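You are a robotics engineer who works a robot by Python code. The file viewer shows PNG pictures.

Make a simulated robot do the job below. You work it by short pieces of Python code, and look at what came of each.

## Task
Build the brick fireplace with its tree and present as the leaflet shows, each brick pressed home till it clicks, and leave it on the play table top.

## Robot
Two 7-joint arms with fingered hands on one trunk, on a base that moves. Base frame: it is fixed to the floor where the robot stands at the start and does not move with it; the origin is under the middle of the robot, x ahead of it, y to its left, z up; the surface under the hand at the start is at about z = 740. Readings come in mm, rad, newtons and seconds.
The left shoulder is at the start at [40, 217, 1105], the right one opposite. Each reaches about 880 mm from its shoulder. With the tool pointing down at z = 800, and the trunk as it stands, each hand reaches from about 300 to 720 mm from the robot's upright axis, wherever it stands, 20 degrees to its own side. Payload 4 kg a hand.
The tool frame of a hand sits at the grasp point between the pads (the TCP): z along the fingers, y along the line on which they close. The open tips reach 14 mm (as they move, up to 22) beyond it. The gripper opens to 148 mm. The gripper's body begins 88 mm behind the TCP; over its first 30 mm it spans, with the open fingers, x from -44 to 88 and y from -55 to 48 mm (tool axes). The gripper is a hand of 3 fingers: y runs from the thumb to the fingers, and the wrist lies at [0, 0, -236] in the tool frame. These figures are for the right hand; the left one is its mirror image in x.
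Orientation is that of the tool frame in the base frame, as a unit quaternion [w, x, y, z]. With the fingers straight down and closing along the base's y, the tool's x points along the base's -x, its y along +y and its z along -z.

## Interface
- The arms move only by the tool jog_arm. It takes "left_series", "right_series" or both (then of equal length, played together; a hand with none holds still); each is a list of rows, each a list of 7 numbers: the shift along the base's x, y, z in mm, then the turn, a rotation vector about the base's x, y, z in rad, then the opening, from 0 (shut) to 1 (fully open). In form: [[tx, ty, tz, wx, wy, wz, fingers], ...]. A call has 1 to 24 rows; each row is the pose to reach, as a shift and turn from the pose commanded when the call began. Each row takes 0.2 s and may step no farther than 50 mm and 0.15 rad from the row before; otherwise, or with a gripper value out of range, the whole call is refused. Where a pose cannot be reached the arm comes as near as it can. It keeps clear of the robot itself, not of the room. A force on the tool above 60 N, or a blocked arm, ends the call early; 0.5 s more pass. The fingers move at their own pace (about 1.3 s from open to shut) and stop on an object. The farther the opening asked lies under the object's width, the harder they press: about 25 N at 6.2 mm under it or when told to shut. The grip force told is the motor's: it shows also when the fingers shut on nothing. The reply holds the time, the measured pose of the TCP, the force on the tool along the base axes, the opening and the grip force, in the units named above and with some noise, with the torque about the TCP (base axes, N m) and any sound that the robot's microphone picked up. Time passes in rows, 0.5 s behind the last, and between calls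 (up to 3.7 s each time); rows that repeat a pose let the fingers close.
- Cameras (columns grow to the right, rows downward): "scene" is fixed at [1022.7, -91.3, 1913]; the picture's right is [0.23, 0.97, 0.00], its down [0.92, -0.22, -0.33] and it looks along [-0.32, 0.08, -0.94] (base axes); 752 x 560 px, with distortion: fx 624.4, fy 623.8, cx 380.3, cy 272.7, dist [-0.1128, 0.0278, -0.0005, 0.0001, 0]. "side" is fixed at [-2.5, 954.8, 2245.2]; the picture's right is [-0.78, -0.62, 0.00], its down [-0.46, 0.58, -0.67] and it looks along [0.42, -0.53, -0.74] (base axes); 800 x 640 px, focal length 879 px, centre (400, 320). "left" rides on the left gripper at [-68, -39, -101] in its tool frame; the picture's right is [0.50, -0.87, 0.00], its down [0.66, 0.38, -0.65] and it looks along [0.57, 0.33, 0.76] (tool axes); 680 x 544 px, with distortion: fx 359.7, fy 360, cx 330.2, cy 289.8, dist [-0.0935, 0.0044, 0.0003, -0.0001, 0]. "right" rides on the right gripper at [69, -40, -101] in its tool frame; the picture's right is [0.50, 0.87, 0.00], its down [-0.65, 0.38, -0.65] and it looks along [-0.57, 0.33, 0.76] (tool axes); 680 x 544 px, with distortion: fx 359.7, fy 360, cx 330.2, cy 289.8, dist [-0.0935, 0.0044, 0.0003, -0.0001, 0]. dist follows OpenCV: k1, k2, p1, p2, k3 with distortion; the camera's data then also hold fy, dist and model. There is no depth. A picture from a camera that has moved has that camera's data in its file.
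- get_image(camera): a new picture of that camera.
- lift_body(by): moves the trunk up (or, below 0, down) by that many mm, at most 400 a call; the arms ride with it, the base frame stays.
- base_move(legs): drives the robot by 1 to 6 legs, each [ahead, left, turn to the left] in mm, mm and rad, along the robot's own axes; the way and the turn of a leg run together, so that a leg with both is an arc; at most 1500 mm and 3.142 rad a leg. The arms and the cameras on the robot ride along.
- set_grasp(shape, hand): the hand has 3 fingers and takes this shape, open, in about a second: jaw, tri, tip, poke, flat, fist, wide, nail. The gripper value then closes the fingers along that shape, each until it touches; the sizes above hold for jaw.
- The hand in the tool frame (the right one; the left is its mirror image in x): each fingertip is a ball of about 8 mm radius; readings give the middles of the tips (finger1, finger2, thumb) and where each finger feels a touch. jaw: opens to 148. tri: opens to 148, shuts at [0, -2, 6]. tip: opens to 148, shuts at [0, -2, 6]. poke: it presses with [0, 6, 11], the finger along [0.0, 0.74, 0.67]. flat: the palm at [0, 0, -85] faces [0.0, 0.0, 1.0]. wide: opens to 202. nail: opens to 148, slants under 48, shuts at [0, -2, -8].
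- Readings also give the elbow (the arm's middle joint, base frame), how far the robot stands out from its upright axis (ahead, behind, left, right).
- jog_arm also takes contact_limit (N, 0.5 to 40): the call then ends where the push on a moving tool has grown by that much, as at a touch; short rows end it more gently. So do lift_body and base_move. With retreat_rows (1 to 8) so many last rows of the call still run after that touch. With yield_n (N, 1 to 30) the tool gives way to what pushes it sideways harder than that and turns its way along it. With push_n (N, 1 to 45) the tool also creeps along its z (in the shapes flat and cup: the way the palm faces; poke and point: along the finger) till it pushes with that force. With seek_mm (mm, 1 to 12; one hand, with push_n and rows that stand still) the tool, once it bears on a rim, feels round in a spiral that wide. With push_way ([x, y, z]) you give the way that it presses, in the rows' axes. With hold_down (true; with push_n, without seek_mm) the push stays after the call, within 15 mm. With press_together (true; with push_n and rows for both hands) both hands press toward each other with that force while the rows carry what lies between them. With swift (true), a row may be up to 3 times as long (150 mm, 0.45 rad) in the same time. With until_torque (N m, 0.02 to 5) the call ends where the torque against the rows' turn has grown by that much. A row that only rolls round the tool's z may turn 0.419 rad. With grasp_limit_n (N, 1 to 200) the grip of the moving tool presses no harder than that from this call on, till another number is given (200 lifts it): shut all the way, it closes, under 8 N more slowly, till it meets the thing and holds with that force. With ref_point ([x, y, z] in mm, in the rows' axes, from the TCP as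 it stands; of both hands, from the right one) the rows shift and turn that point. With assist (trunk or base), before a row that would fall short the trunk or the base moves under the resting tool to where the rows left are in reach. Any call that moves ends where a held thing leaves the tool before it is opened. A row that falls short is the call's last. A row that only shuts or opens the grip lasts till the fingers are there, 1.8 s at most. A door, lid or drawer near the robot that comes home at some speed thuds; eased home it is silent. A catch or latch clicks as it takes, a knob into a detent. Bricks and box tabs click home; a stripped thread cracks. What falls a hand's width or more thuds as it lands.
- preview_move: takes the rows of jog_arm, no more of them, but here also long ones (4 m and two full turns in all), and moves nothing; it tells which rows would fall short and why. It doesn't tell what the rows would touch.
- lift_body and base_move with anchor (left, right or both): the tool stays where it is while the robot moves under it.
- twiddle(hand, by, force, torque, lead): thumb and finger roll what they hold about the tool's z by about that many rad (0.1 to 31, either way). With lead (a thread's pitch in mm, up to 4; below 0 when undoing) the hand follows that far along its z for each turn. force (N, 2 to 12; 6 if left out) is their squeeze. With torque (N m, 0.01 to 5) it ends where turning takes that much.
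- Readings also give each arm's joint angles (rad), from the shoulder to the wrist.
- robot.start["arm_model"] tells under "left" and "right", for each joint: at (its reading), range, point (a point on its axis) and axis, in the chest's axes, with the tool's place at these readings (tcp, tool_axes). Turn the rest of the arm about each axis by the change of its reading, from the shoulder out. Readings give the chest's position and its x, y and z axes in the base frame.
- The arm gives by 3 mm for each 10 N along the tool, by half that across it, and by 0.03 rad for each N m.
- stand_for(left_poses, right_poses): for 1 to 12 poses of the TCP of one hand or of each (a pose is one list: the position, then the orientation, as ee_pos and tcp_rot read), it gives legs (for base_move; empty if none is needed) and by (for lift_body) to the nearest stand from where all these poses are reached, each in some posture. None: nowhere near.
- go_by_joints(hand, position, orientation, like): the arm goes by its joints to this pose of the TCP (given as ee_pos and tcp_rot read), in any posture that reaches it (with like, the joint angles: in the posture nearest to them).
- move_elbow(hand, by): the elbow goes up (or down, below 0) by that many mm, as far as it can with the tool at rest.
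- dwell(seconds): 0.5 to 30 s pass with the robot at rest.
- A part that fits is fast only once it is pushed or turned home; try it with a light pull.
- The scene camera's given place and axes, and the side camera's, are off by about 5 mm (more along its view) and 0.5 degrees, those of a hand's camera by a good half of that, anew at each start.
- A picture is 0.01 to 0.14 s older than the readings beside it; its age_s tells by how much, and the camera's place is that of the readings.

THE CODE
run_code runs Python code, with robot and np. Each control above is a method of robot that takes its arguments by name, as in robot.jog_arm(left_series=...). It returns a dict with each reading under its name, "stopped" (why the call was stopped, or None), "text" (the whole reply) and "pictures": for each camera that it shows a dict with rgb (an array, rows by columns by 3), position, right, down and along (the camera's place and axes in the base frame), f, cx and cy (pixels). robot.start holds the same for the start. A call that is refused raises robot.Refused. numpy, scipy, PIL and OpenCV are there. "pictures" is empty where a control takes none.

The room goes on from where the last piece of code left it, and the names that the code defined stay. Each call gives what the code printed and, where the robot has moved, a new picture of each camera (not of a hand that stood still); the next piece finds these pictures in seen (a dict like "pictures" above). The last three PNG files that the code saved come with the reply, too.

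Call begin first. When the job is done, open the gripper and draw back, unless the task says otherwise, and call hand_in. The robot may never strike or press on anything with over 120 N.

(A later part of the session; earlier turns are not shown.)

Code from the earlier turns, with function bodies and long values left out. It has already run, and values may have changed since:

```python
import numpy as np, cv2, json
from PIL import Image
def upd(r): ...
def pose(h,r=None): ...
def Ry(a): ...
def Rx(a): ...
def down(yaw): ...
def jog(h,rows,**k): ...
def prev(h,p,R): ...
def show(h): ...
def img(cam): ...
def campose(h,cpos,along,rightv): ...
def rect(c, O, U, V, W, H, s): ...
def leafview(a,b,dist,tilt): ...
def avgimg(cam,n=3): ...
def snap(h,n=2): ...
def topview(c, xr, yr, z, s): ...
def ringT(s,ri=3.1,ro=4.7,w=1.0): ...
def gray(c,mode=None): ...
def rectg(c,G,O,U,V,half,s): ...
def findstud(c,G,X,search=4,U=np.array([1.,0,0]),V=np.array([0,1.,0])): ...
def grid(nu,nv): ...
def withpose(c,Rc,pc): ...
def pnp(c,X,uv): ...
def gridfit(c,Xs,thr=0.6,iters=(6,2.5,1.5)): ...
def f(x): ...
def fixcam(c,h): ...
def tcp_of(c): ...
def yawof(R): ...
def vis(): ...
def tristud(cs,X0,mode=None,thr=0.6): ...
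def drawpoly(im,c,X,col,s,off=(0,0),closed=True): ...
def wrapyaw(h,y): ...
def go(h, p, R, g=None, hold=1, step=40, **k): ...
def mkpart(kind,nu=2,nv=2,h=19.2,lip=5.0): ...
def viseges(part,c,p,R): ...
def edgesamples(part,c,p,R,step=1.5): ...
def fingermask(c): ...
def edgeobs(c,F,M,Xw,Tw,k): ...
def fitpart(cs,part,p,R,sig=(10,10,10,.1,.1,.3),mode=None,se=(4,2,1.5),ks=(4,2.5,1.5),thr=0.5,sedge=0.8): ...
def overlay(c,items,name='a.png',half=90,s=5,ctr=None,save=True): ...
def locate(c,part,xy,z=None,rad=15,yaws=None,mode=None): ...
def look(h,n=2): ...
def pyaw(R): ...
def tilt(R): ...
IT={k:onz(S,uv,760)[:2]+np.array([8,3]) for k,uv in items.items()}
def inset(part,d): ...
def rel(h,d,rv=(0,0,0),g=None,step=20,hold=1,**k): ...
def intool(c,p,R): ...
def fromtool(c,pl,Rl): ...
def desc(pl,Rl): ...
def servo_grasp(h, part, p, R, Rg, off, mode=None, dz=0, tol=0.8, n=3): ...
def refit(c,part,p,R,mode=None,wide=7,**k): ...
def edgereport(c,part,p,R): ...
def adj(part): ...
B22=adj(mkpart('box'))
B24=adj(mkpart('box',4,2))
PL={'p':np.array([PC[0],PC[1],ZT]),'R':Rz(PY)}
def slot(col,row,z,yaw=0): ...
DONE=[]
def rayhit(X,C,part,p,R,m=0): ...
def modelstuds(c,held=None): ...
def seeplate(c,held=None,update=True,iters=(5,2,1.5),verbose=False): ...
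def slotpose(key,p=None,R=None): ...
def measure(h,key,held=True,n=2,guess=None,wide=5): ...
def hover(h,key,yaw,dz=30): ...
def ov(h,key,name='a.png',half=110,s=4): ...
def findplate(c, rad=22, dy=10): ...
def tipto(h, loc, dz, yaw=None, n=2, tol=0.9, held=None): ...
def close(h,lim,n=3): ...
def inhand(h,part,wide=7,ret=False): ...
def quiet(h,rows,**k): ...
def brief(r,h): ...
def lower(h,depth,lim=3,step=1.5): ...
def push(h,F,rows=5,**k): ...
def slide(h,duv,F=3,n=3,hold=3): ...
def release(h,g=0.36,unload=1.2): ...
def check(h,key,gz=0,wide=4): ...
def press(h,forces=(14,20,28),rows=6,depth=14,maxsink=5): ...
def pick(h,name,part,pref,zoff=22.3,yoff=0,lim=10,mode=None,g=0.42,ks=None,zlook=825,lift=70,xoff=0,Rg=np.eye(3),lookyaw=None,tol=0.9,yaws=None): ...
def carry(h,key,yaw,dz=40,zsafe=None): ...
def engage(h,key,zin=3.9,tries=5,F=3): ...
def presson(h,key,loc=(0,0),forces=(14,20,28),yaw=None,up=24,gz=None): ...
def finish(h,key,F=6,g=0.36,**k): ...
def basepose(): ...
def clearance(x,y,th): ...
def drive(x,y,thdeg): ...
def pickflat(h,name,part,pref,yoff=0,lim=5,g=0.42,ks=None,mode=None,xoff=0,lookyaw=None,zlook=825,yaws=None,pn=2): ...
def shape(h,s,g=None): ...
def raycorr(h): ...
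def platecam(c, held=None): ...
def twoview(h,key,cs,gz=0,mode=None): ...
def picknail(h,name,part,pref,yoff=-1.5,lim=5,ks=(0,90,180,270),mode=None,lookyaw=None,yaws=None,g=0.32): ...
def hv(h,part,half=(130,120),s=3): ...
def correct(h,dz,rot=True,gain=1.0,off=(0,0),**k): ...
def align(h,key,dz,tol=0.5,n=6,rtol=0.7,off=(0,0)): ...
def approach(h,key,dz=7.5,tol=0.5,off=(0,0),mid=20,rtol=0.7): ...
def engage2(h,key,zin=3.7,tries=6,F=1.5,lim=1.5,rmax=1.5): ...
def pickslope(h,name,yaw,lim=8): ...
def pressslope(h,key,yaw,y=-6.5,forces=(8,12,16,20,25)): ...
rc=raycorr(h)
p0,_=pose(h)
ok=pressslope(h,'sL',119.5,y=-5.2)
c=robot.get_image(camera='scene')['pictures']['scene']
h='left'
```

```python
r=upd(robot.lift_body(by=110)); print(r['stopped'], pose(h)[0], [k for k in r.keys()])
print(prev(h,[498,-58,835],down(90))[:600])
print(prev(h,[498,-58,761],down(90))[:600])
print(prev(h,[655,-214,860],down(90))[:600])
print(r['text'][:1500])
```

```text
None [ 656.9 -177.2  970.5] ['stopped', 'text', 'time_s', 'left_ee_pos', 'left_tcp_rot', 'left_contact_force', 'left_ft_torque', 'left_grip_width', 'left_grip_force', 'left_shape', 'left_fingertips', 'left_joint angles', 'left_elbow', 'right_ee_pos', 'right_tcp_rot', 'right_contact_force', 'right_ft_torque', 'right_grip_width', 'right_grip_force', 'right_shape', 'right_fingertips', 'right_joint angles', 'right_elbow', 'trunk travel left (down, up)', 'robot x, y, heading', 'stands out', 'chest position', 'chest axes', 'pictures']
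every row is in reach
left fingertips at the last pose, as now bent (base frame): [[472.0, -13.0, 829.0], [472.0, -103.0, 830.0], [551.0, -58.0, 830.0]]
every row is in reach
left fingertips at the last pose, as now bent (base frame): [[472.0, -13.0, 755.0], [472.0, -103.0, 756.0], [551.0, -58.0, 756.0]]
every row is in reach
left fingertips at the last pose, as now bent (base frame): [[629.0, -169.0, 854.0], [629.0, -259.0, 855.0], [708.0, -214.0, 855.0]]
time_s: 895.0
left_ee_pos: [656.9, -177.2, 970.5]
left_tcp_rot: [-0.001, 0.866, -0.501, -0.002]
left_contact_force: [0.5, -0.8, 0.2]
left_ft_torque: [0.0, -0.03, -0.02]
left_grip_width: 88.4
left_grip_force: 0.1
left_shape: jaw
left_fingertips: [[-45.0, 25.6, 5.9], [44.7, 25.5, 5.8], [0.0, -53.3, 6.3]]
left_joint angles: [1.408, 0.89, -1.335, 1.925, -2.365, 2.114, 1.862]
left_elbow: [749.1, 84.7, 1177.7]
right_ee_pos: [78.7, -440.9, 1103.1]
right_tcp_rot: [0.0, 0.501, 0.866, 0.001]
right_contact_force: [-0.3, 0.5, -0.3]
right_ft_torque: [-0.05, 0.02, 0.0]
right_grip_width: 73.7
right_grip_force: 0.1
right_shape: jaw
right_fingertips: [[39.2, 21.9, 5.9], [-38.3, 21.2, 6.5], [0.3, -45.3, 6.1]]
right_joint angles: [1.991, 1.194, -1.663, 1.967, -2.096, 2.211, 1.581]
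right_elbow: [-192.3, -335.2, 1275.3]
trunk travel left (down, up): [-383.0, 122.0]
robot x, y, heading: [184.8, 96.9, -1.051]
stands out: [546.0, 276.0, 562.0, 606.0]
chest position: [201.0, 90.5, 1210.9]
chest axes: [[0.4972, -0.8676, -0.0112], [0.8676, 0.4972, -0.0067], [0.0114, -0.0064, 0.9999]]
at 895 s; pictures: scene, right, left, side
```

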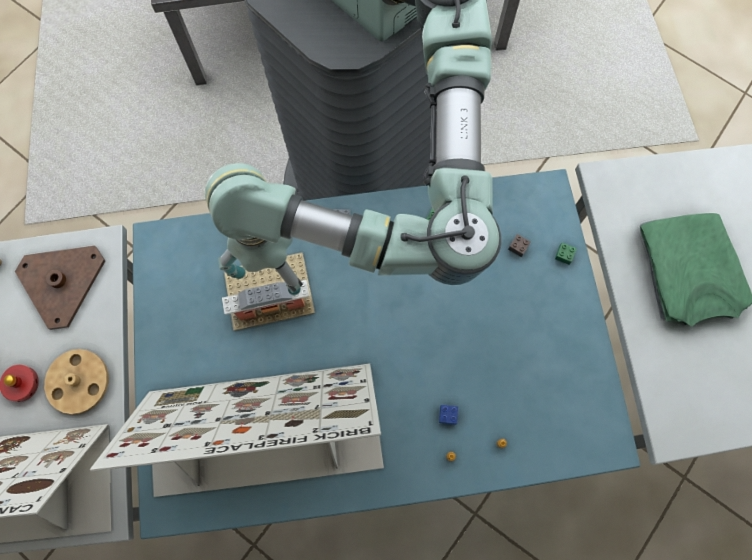

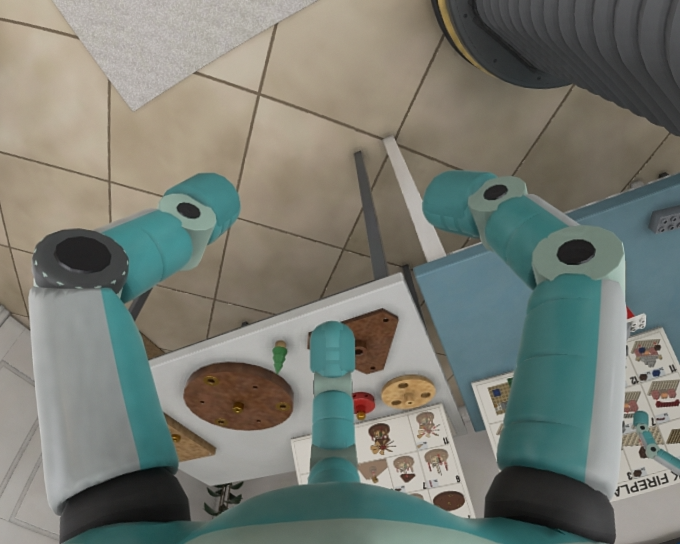

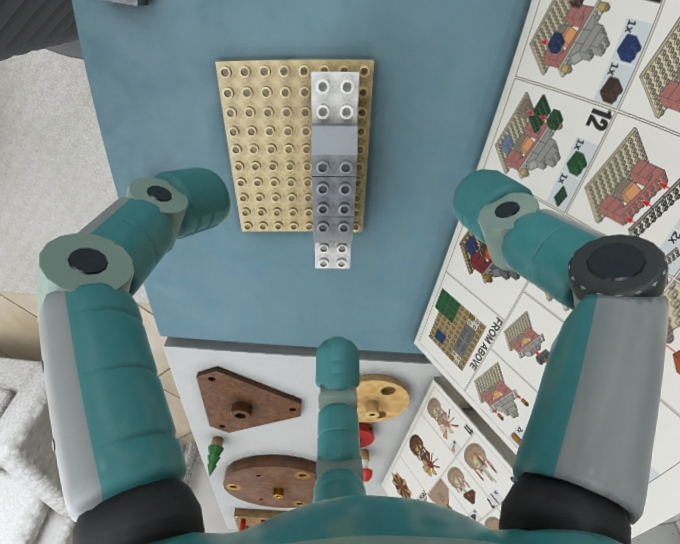

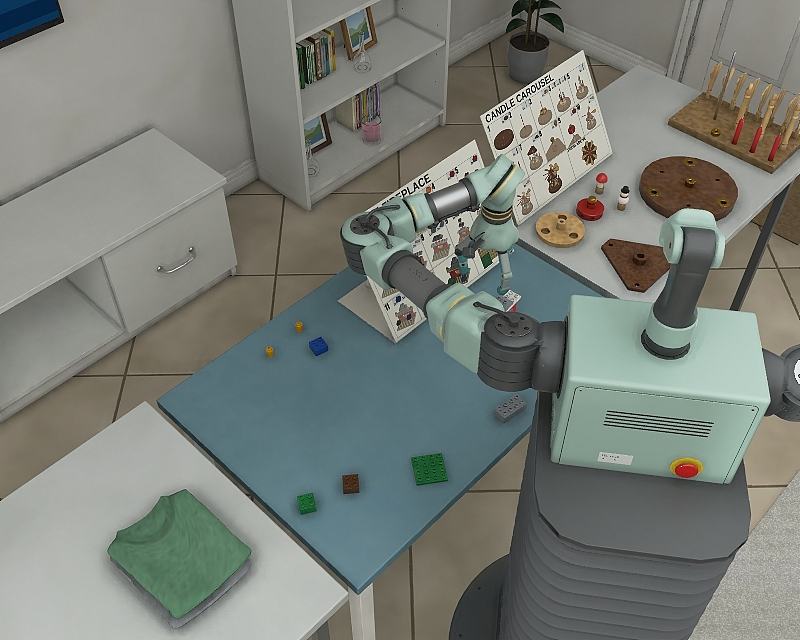

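```python
seeplate(look(h,1)); print(PL['p'],pyaw(PL['R']))
go(h,[520,-70,930],down(92),g=0.56)
pick(h,'g24',B24,92,zoff=20.5,yoff=7.6,g=0.56,ks=(0,180),zlook=832,lift=70)
hv(h,B24)
```

```text
[ 623.48 -215.47  739.15] -90.28243753691953
found [503.76 -57.15 739.05] 76.4 {'ns': 8, 'srms': 0.08, 'ne': 151, 'emed': 0.14, 'q': 0.73, 'sc': 0.47}
  servo [ -0.06   1.08 -23.7 ] [-0.01 -0.12 -0.22] {'ns': 8, 'srms': 0.09, 'ne': 196, 'emed': 0.16, 'q': 0.69}
  servo [ 0.97 -0.36 -4.7 ] [0.12 0.26 0.29] {'ns': 8, 'srms': 0.06, 'ne': 198, 'emed': 0.17, 'q': 0.73}
  servo [-0.71  0.16  0.63] [ 0.01 -0.09  0.02] {'ns': 8, 'srms': 0.07, 'ne': 195, 'emed': 0.17, 'q': 0.72}
  servo [ 0.47  0.35 -1.03] [ 0.06 -0.14  0.08] {'ns': 8, 'srms': 0.09, 'ne': 201, 'emed': 0.17, 'q': 0.72}
  before in tool [ 0.28 -8.25 20.24] yaw 0.1 tilt [-0.04  0.46]
   closed w 40.2 gf 9.8 F [0.08, 0.02, 0.19] tips [[-19.2, 13.8, 4.3], [19.6, 13.9, 4.0], [0.1, -27.9, 6.2]] touch [[-19.0, 9.0, 9.5], [18.9, 8.2, 6.8], [-0.1, -22.0, 4.7]]
   in tool [ 0.5  -6.69 19.05] yaw -0.5 tilt [-0.   -0.27] {'ns': 8, 'srms': 0.09, 'ne': 141, 'emed': 0.22, 'q': 0.74}
   in tool [ 0.82 -8.06 19.7 ] yaw 0.3 tilt [-0.3  -0.03] {'ns': 8, 'srms': 0.09, 'ne': 140, 'emed': 0.28, 'q': 0.69}
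at 906 s; pictures: scene, left, side, a.png
```

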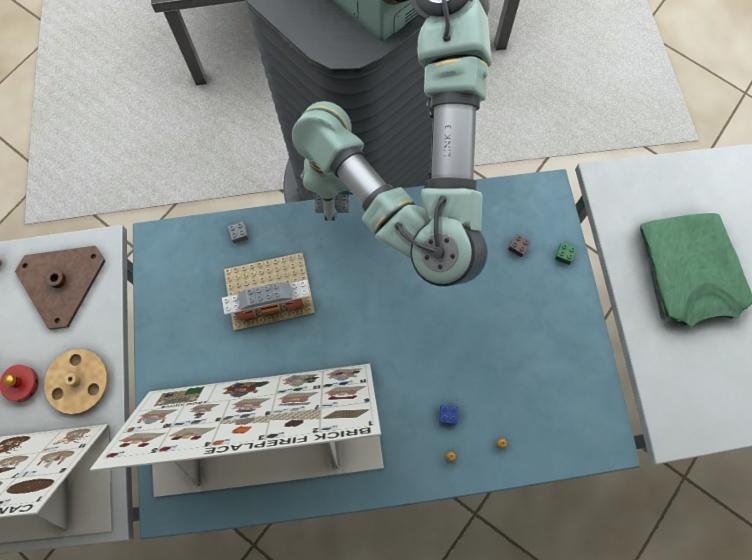

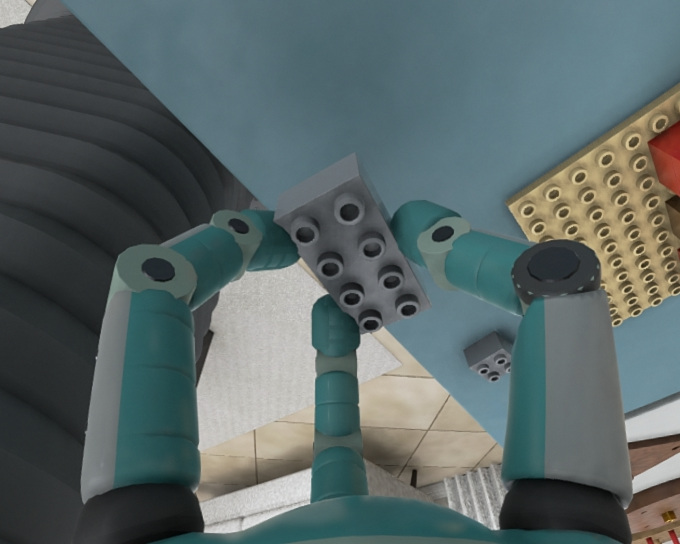

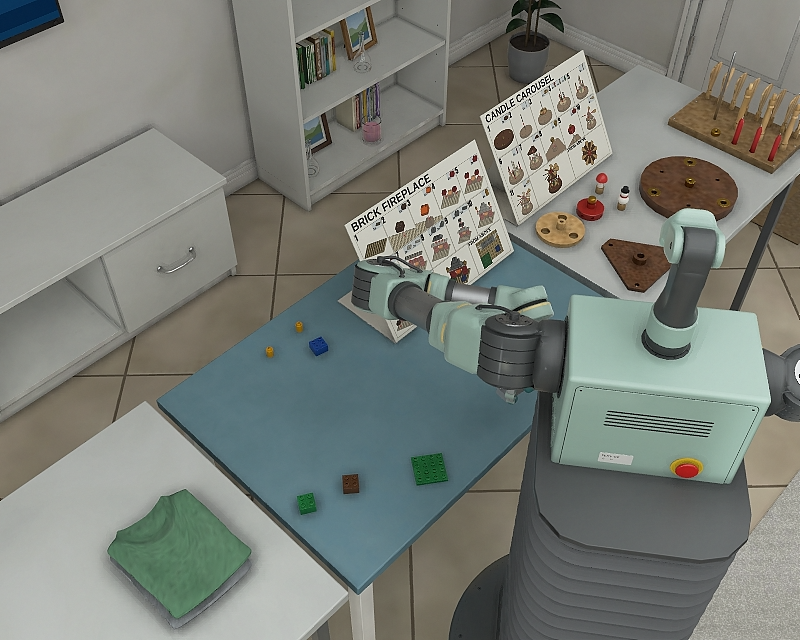

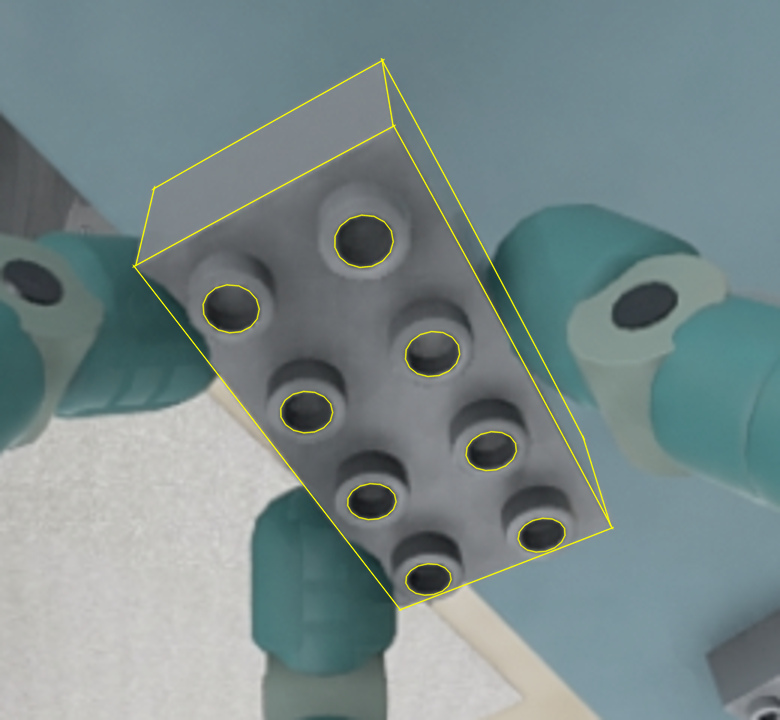

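```python
carry(h,'g24',90,dz=30); approach(h,'g24',off=(0,0.2)); ov(h,'g24',half=130,s=3)
```

```text
err uvz [-0.9   1.29 29.8 ] rot [0.66 0.46 0.51] | b 8 0.11 145 0.32 | pl 26 0.1 [0.4, -0.3, -0.7] 0.08 | in tool [ 0.68 -8.21 19.63] yaw 0.4 tilt [-0.71  0.33]
 err uvz [-0.   -0.07 20.66] rot [-0.24 -0.06 -0.18] | b 8 0.11 145 0.33 | pl 25 0.1 [0.6, 0.2, 0.4] -0.2 | in tool [ 0.69 -8.21 19.63] yaw 0.4 tilt [-0.7   0.36]
 err uvz [-0.15  0.51  7.11] rot [-0.39 -0.09 -0.21] | b 8 0.1 143 0.31 | pl 23 0.13 [-0.2, -0.1, 0.4] 0.1 | in tool [ 0.73 -8.14 19.68] yaw 0.4 tilt [-0.67  0.23]
at 912 s; pictures: scene, left, side, a.png
```

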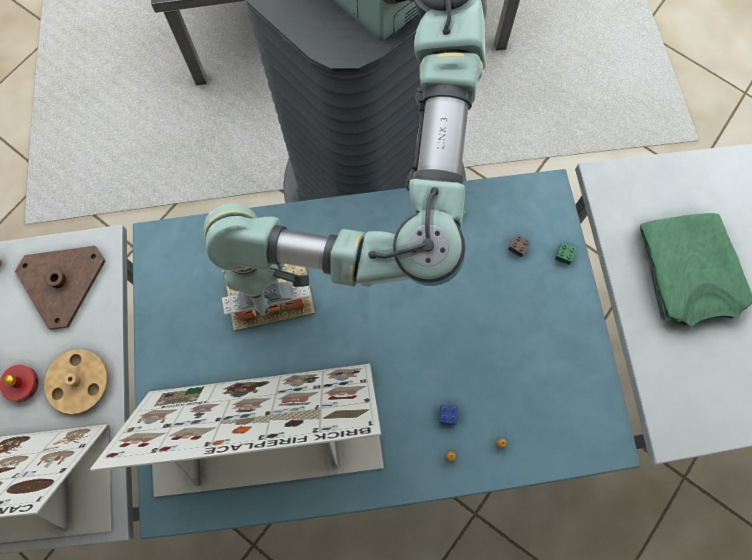

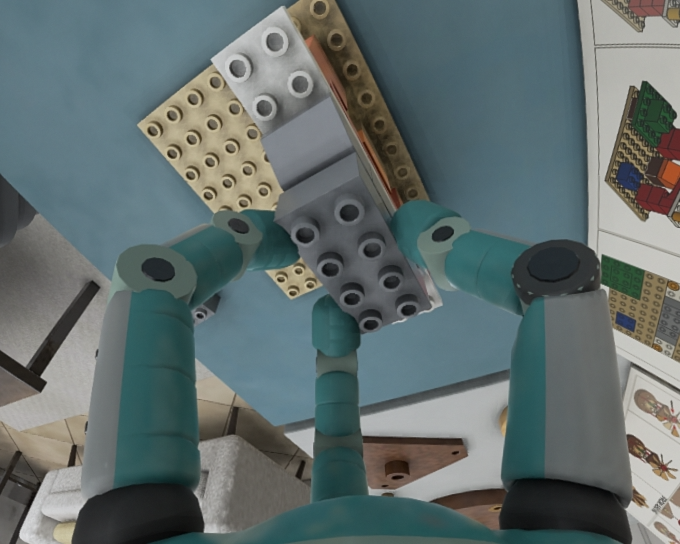

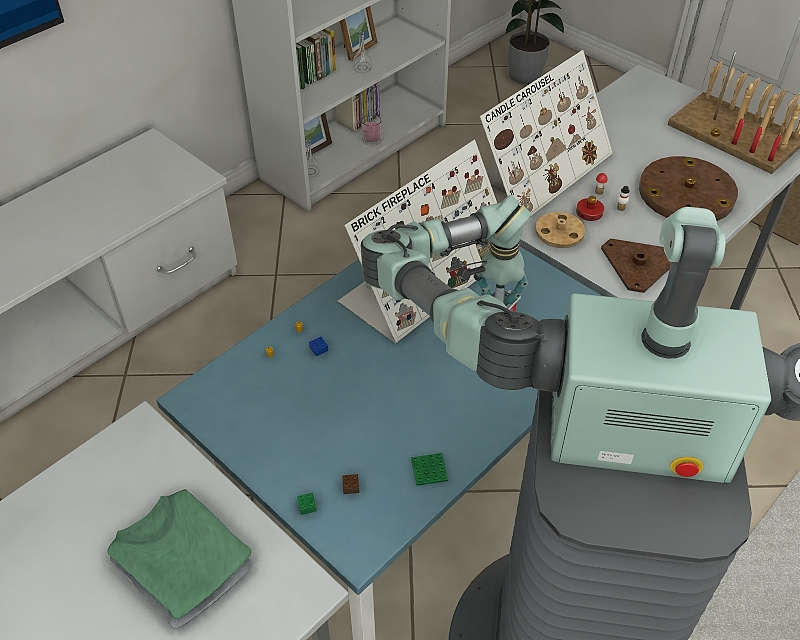

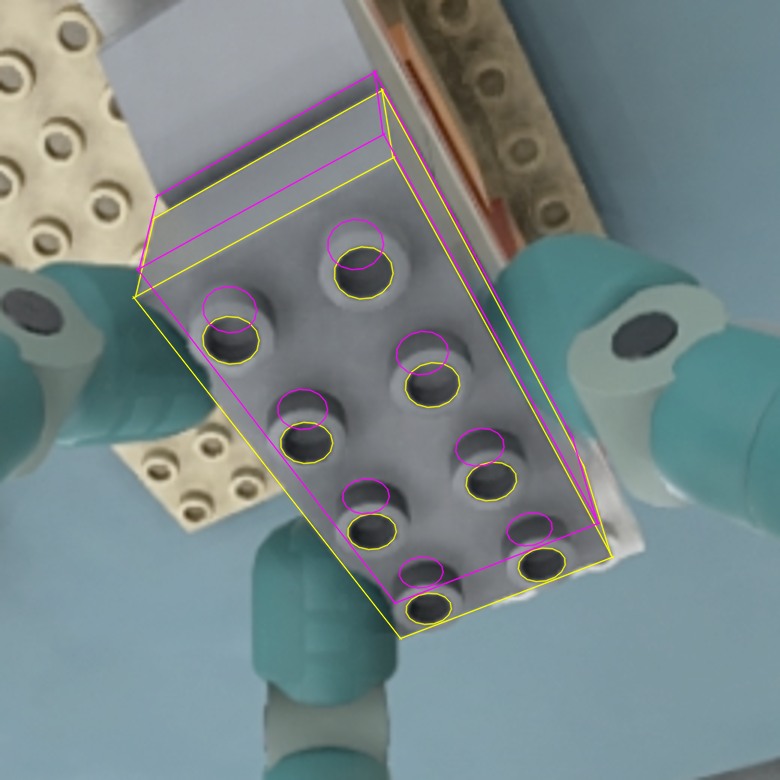

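```python
ok=engage(h,'g24'); print(ok); ov(h,'g24',half=130,s=3)
```

```text
z 851.7 F [0.4, 0.9, 0.0] w 39.3 gf 10.2 ['touch']
 err uvz [-0.01  0.07  3.66] rot [-0.1  -0.07 -0.01] | b 8 0.1 142 0.27 | pl 21 0.09 [-1.1, -0.1, -0.2] -0.12 | in tool [ 0.71 -8.18 19.66] yaw 0.4 tilt [-0.67  0.46]
True
at 913 s; pictures: scene, left, side, a.png
```

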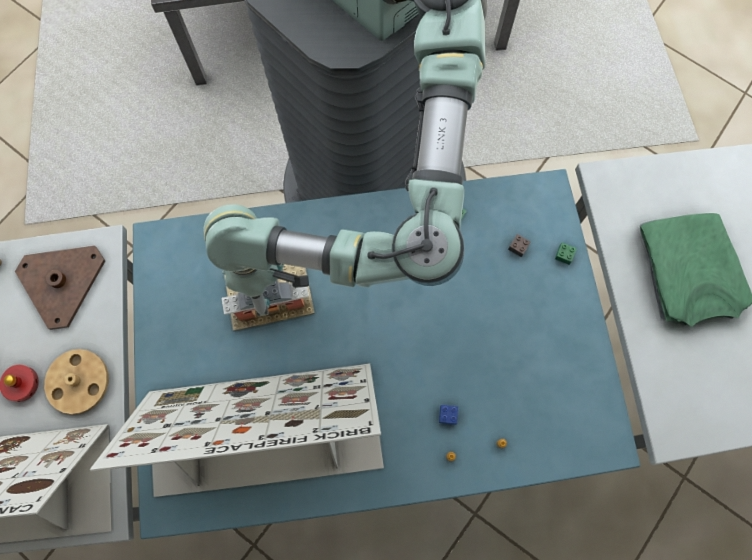

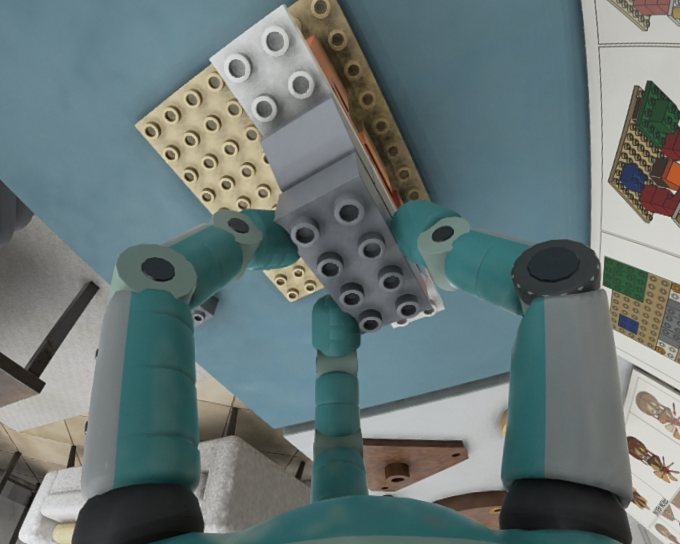

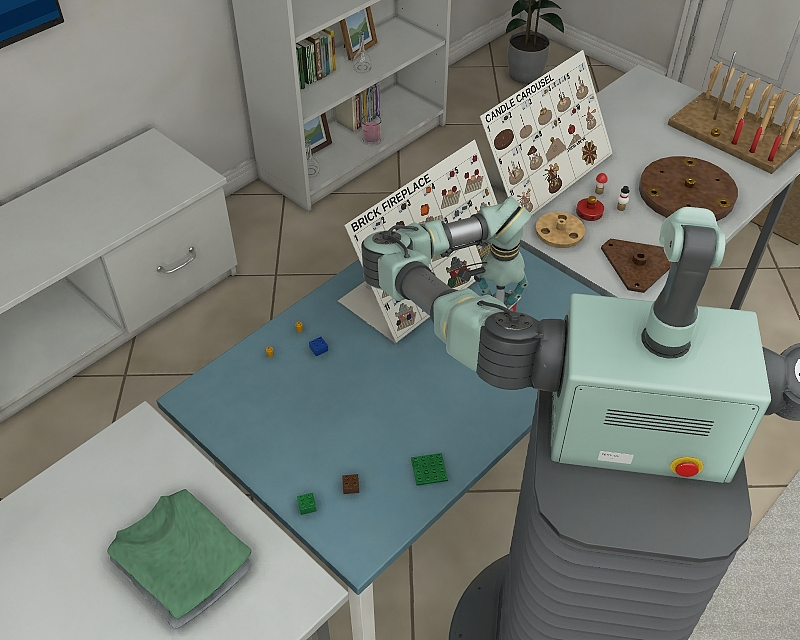

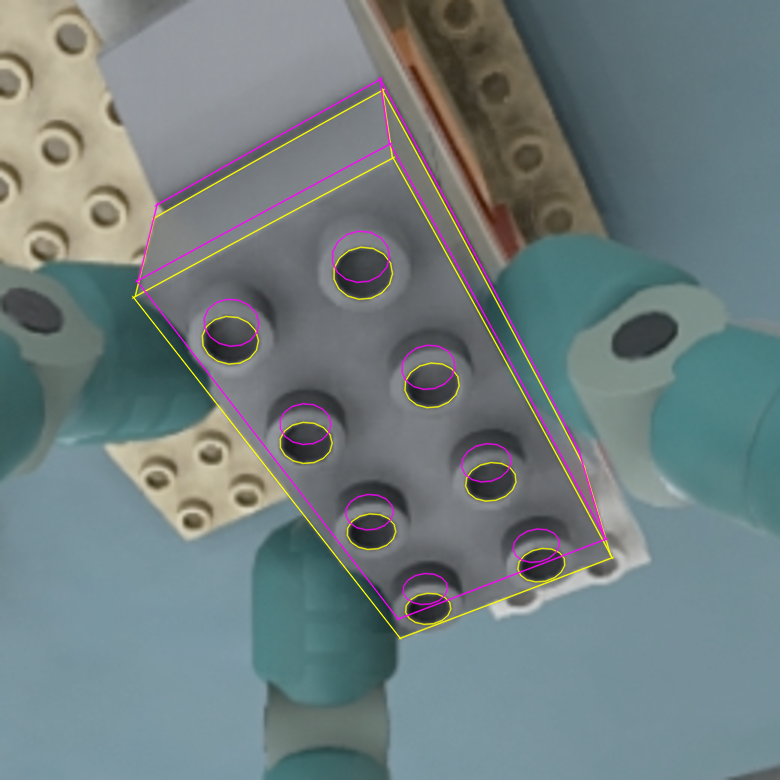

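```python
finish(h,'g24',g=0.55,forces=(18,26,34,42)); print(raycorr(h))
```

```text
z 851.7 F [-0.34, 1.62, 5.33] w 39.4 gf 10.0 []
   z 849.9 F [0.06, 0.47, 0.94] w 80.2 gf 0.0 []
 err uvz [-0.04  0.07  3.38] rot [-0.1  -0.15  0.02] | b 8 0.07 200 0.25 | pl 33 0.12 [0.3, -0.8, -0.2] -0.08 
   z 871.0 F [0.4, -0.1, 1.2] w 0.3 gf 25.1 ['touch']
   z 869.3 F [0.44, 1.03, 13.61] w 0.3 gf 24.6 []
   z 868.8 F [1.26, 2.09, 23.63] w 0.3 gf 24.9 []
   z 866.5 F [1.74, 5.44, 31.3] w 0.3 gf 25.2 ['heard: click']
 err uvz [-0.07  0.04  0.11] rot [ 0.17  0.15 -0.01] | b 8 0.08 167 0.31 | pl 28 0.11 [-0.4, 0.5, -0.2] -0.14 
CLICK g24
[ 0.    0.   -0.04]
at 930 s; pictures: scene, left, side, a.png
```

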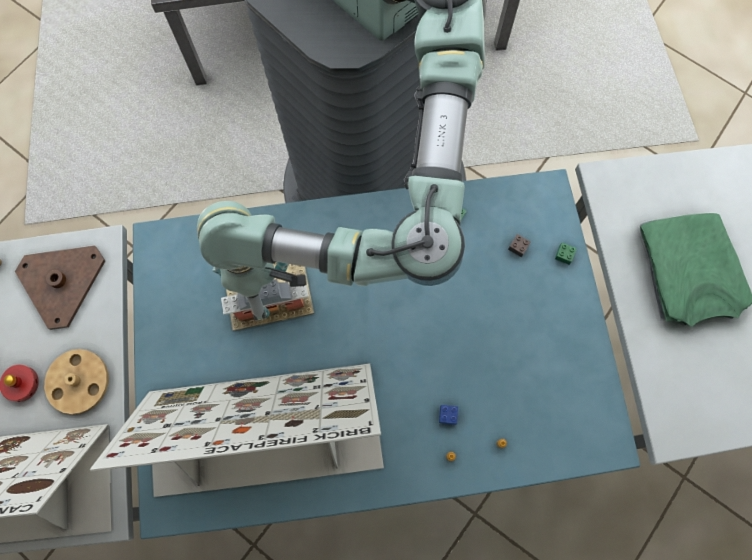

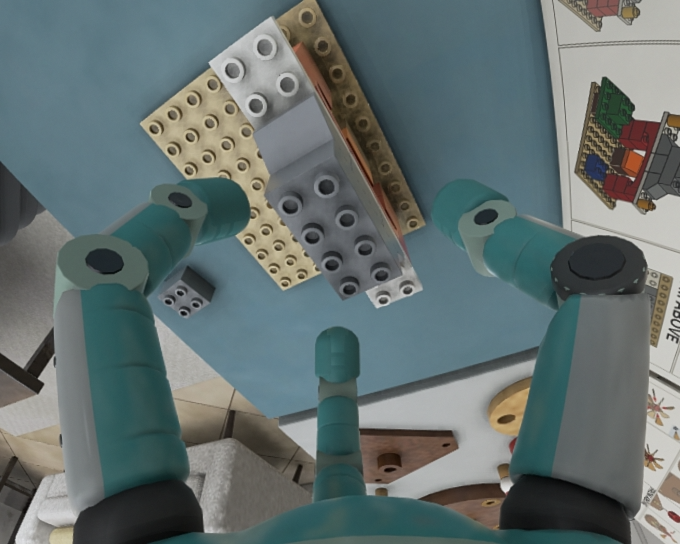

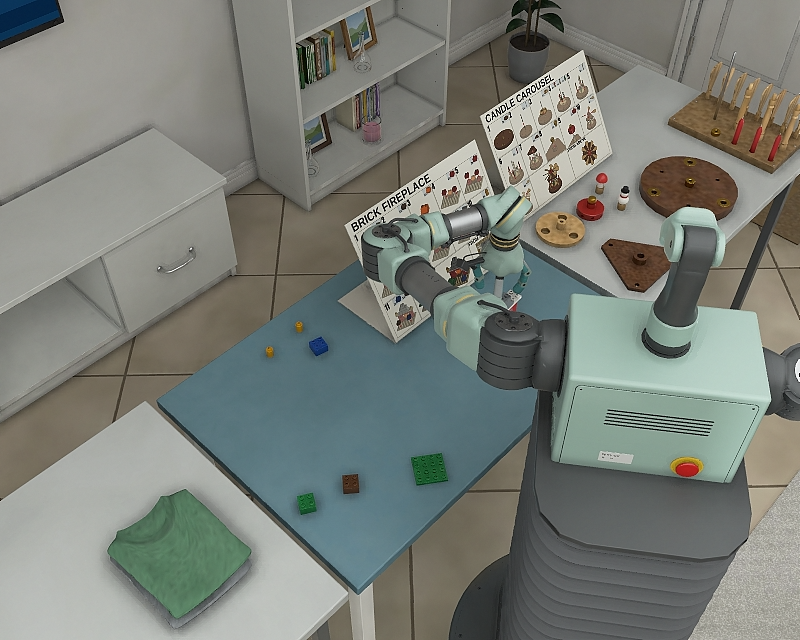

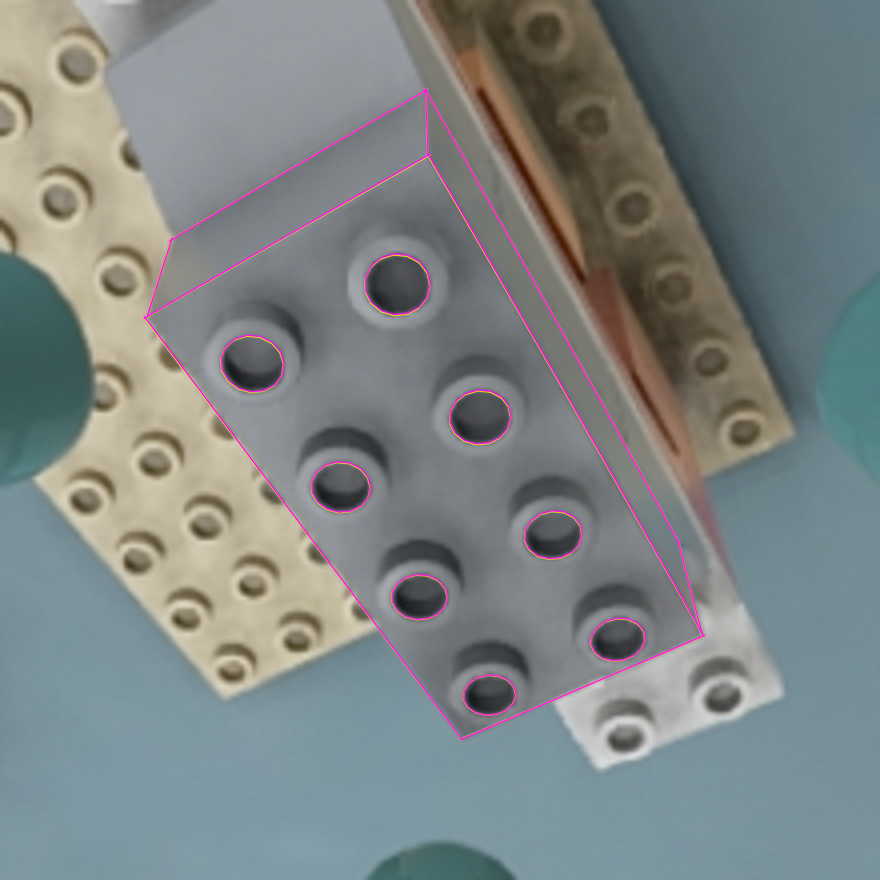

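```python
rel(h,(0,0,30),hold=0); IT['gA']=[487.,-253.5]
go(h,[500,-253,920],down(90),g=0.5)
pick(h,'gA',B22,90,zoff=22.5,yoff=-1.5,zlook=832,lift=70); hv(h,B22)
```

```text
found [ 488.17 -253.42  739.7 ] 6.1 {'ns': 4, 'srms': 0.1, 'ne': 140, 'emed': 0.11, 'q': 0.71, 'sc': 0.46}
  servo [ -0.45   0.1  -23.57] [-0.35 -0.29  0.5 ] {'ns': 4, 'srms': 0.06, 'ne': 132, 'emed': 0.12, 'q': 0.7}
  servo [-0.26 -0.38 -5.25] [0.29 0.5  0.1 ] {'ns': 4, 'srms': 0.1, 'ne': 130, 'emed': 0.16, 'q': 0.74}
  servo [-0.21  0.39  0.16] [ 0.19 -0.18 -0.45] {'ns': 4, 'srms': 0.06, 'ne': 129, 'emed': 0.13, 'q': 0.75}
  before in tool [-0.48  1.58 22.35] yaw -0.4 tilt [-0.08  0.48]
   closed w 31.1 gf 10.1 F [0.09, -0.25, 0.16] tips [[-19.6, 11.0, 5.3], [23.0, 13.6, 4.4], [0.1, -18.7, 5.0]] touch [[-15.0, 11.0, 4.7], [17.0, 13.0, 5.7], [0.2, -14.0, 5.6]]
   in tool [ 0.95  1.4  21.07] yaw 0.3 tilt [-0.93  1.2 ] {'ns': 4, 'srms': 0.1, 'ne': 77, 'emed': 0.23, 'q': 0.76}
   in tool [ 1.16  1.59 21.17] yaw 0.7 tilt [-0.86  1.23] {'ns': 4, 'srms': 0.11, 'ne': 79, 'emed': 0.22, 'q': 0.71}
at 940 s; pictures: scene, left, side, a.png
```

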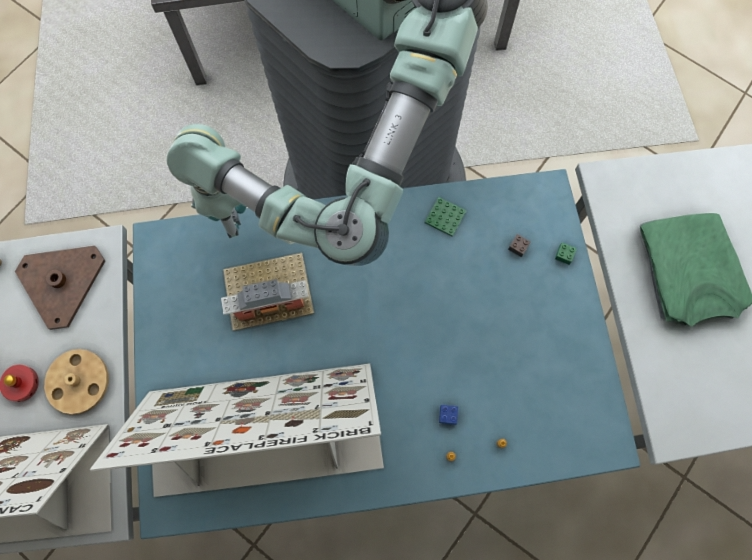

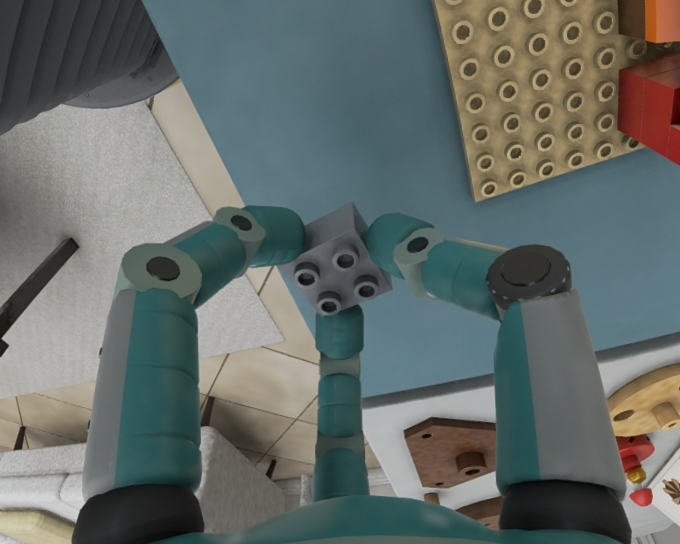

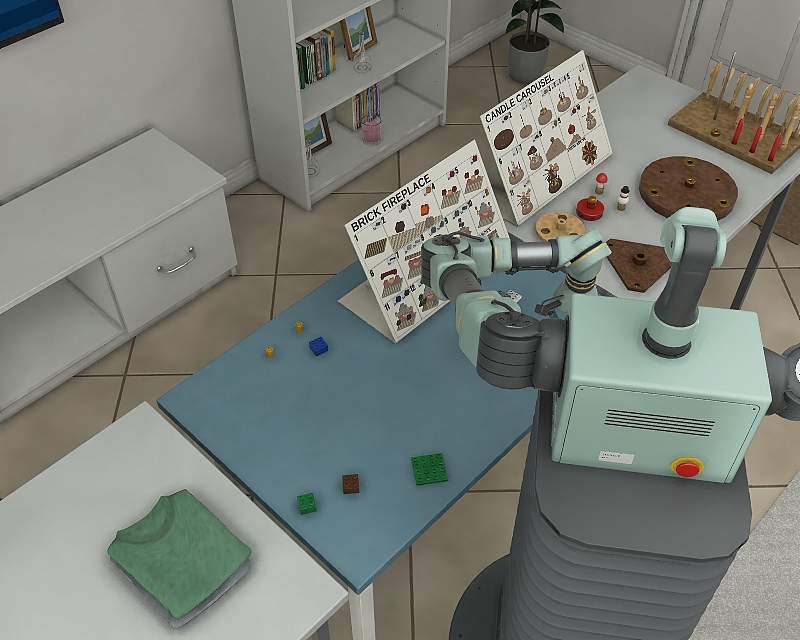

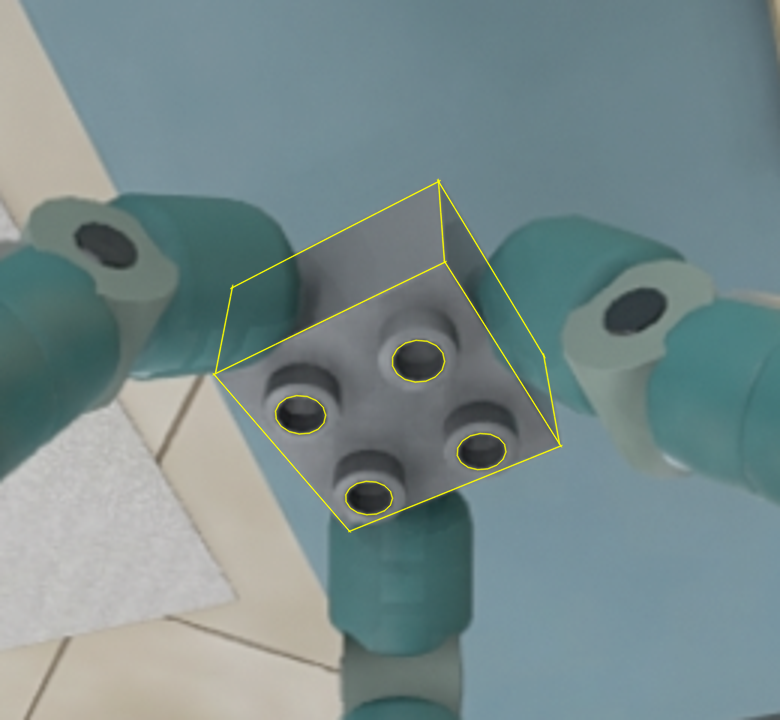

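```python
carry(h,'gT',90,dz=30); approach(h,'gT',off=(0,0.1)); ok=engage(h,'gT'); print(ok); ov(h,'gT',half=130,s=3)
```

```text
err uvz [-1.97 -1.17 29.88] rot [-0.42 -0.35 -0.71] | b 4 0.12 82 0.27 | pl 26 0.11 [-0.2, -0.7, -0.3] -0.02 | in tool [ 1.1   1.89 21.15] yaw 0.2 tilt [-0.67  0.78]
 err uvz [-0.14 -1.05 20.69] rot [0.04 0.24 0.22] | b 4 0.12 79 0.24 | pl 24 0.1 [0.4, -1.1, -0.7] 0.05 | in tool [ 0.96  1.87 21.03] yaw 0.2 tilt [-0.79  0.75]
 err uvz [0.72 0.52 6.83] rot [0.05 0.12 0.29] | b 4 0.12 81 0.27 | pl 20 0.09 [0.2, 0.3, 0.1] -0.02 | in tool [ 0.94  1.86 21.  ] yaw 0.3 tilt [-0.78  0.74]
 err uvz [0.04 0.38 8.05] rot [0.03 0.07 0.23] | b 4 0.11 81 0.26 | pl 21 0.12 [0.2, -0.2, -0.1] 0.06 | in tool [ 0.95  1.88 21.02] yaw 0.2 tilt [-0.78  0.73]
   z 871.8 F [0.6, -0.7, 0.4] w 30.6 gf 10.1 ['touch']
 err uvz [-0.23  0.07  3.55] rot [ 0.29 -0.17  0.05] | b 4 0.1 81 0.24 | pl 20 0.09 [-0.2, 0.6, -0.5] 0.01 | in tool [ 0.96  2.01 20.95] yaw 0.1 tilt [-0.47  0.98]
True
at 947 s; pictures: scene, left, side, a.png
```

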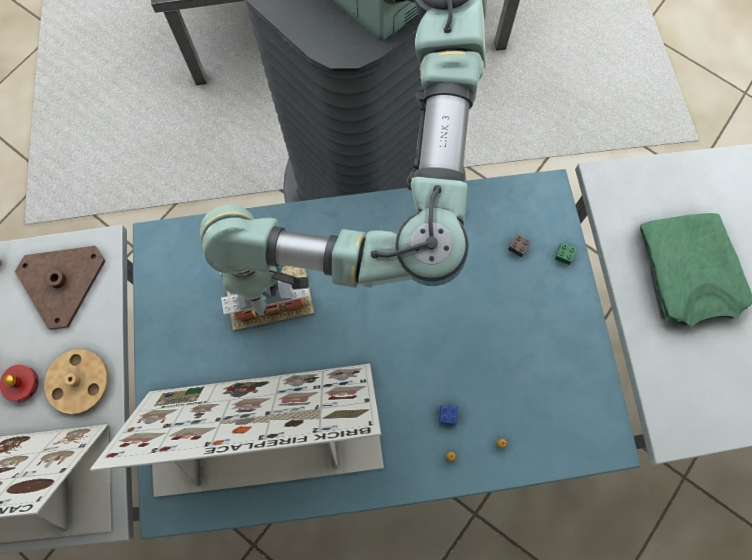

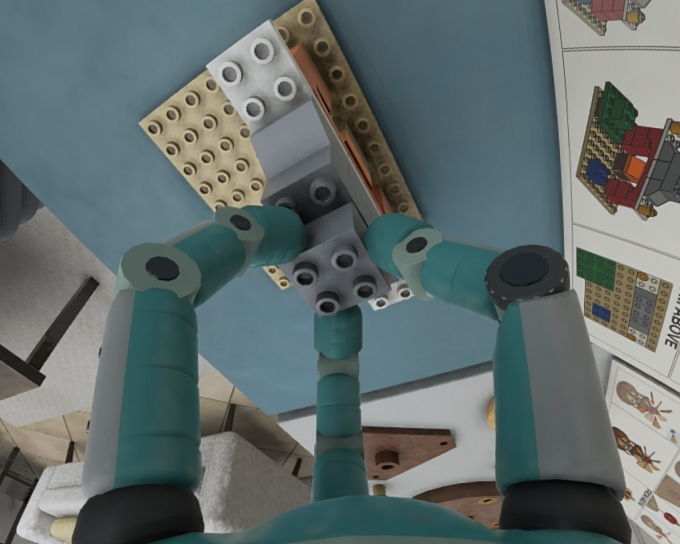

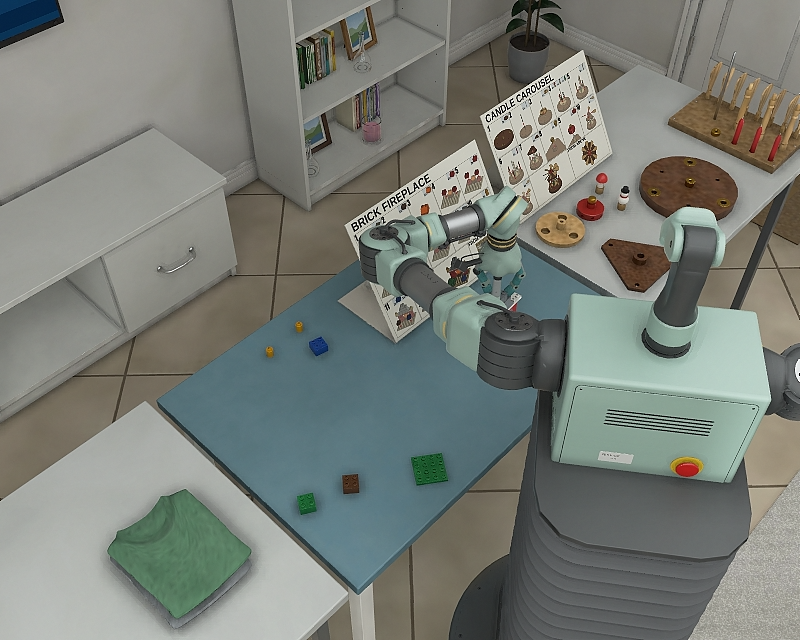

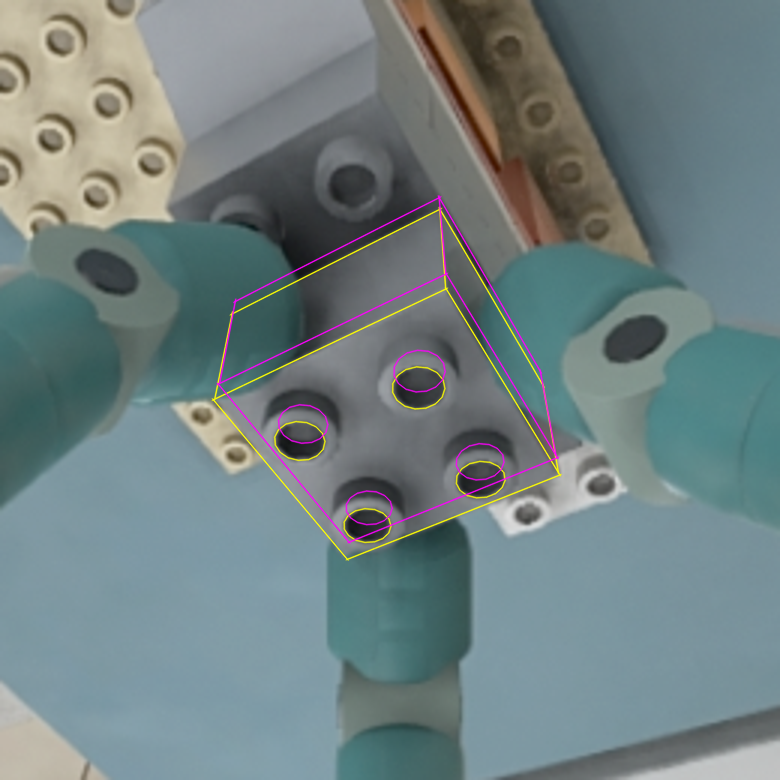

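```python
finish(h,'gT',forces=(16,22,28,34)); print(raycorr(h))
rel(h,(0,0,25),hold=0)
```

```text
z 870.6 F [0.1, 0.73, 5.27] w 31.2 gf 10.1 []
   z 871.4 F [0.15, 0.51, 1.11] w 54.8 gf 0.1 []
 err uvz [-0.05  0.13  3.17] rot [ 0.64 -0.13  0.1 ] | b 4 0.05 138 0.21 | pl 27 0.13 [-0.4, 0.5, 0.2] -0.07 
   z 889.6 F [-0.6, 0.0, -0.1] w 0.1 gf 24.6 ['touch']
   z 886.3 F [1.02, 2.63, 11.44] w 0.1 gf 24.6 ['heard: click']
 err uvz [-0.13  0.28  0.44] rot [0.67 0.34 0.07] | b 4 0.07 131 0.2 | pl 36 0.11 [-0.9, -0.2, -0.2] -0.0 
CLICK gT
[ 0.09  0.17 -0.04]
at 962 s; pictures: scene, left, side, a.png
```

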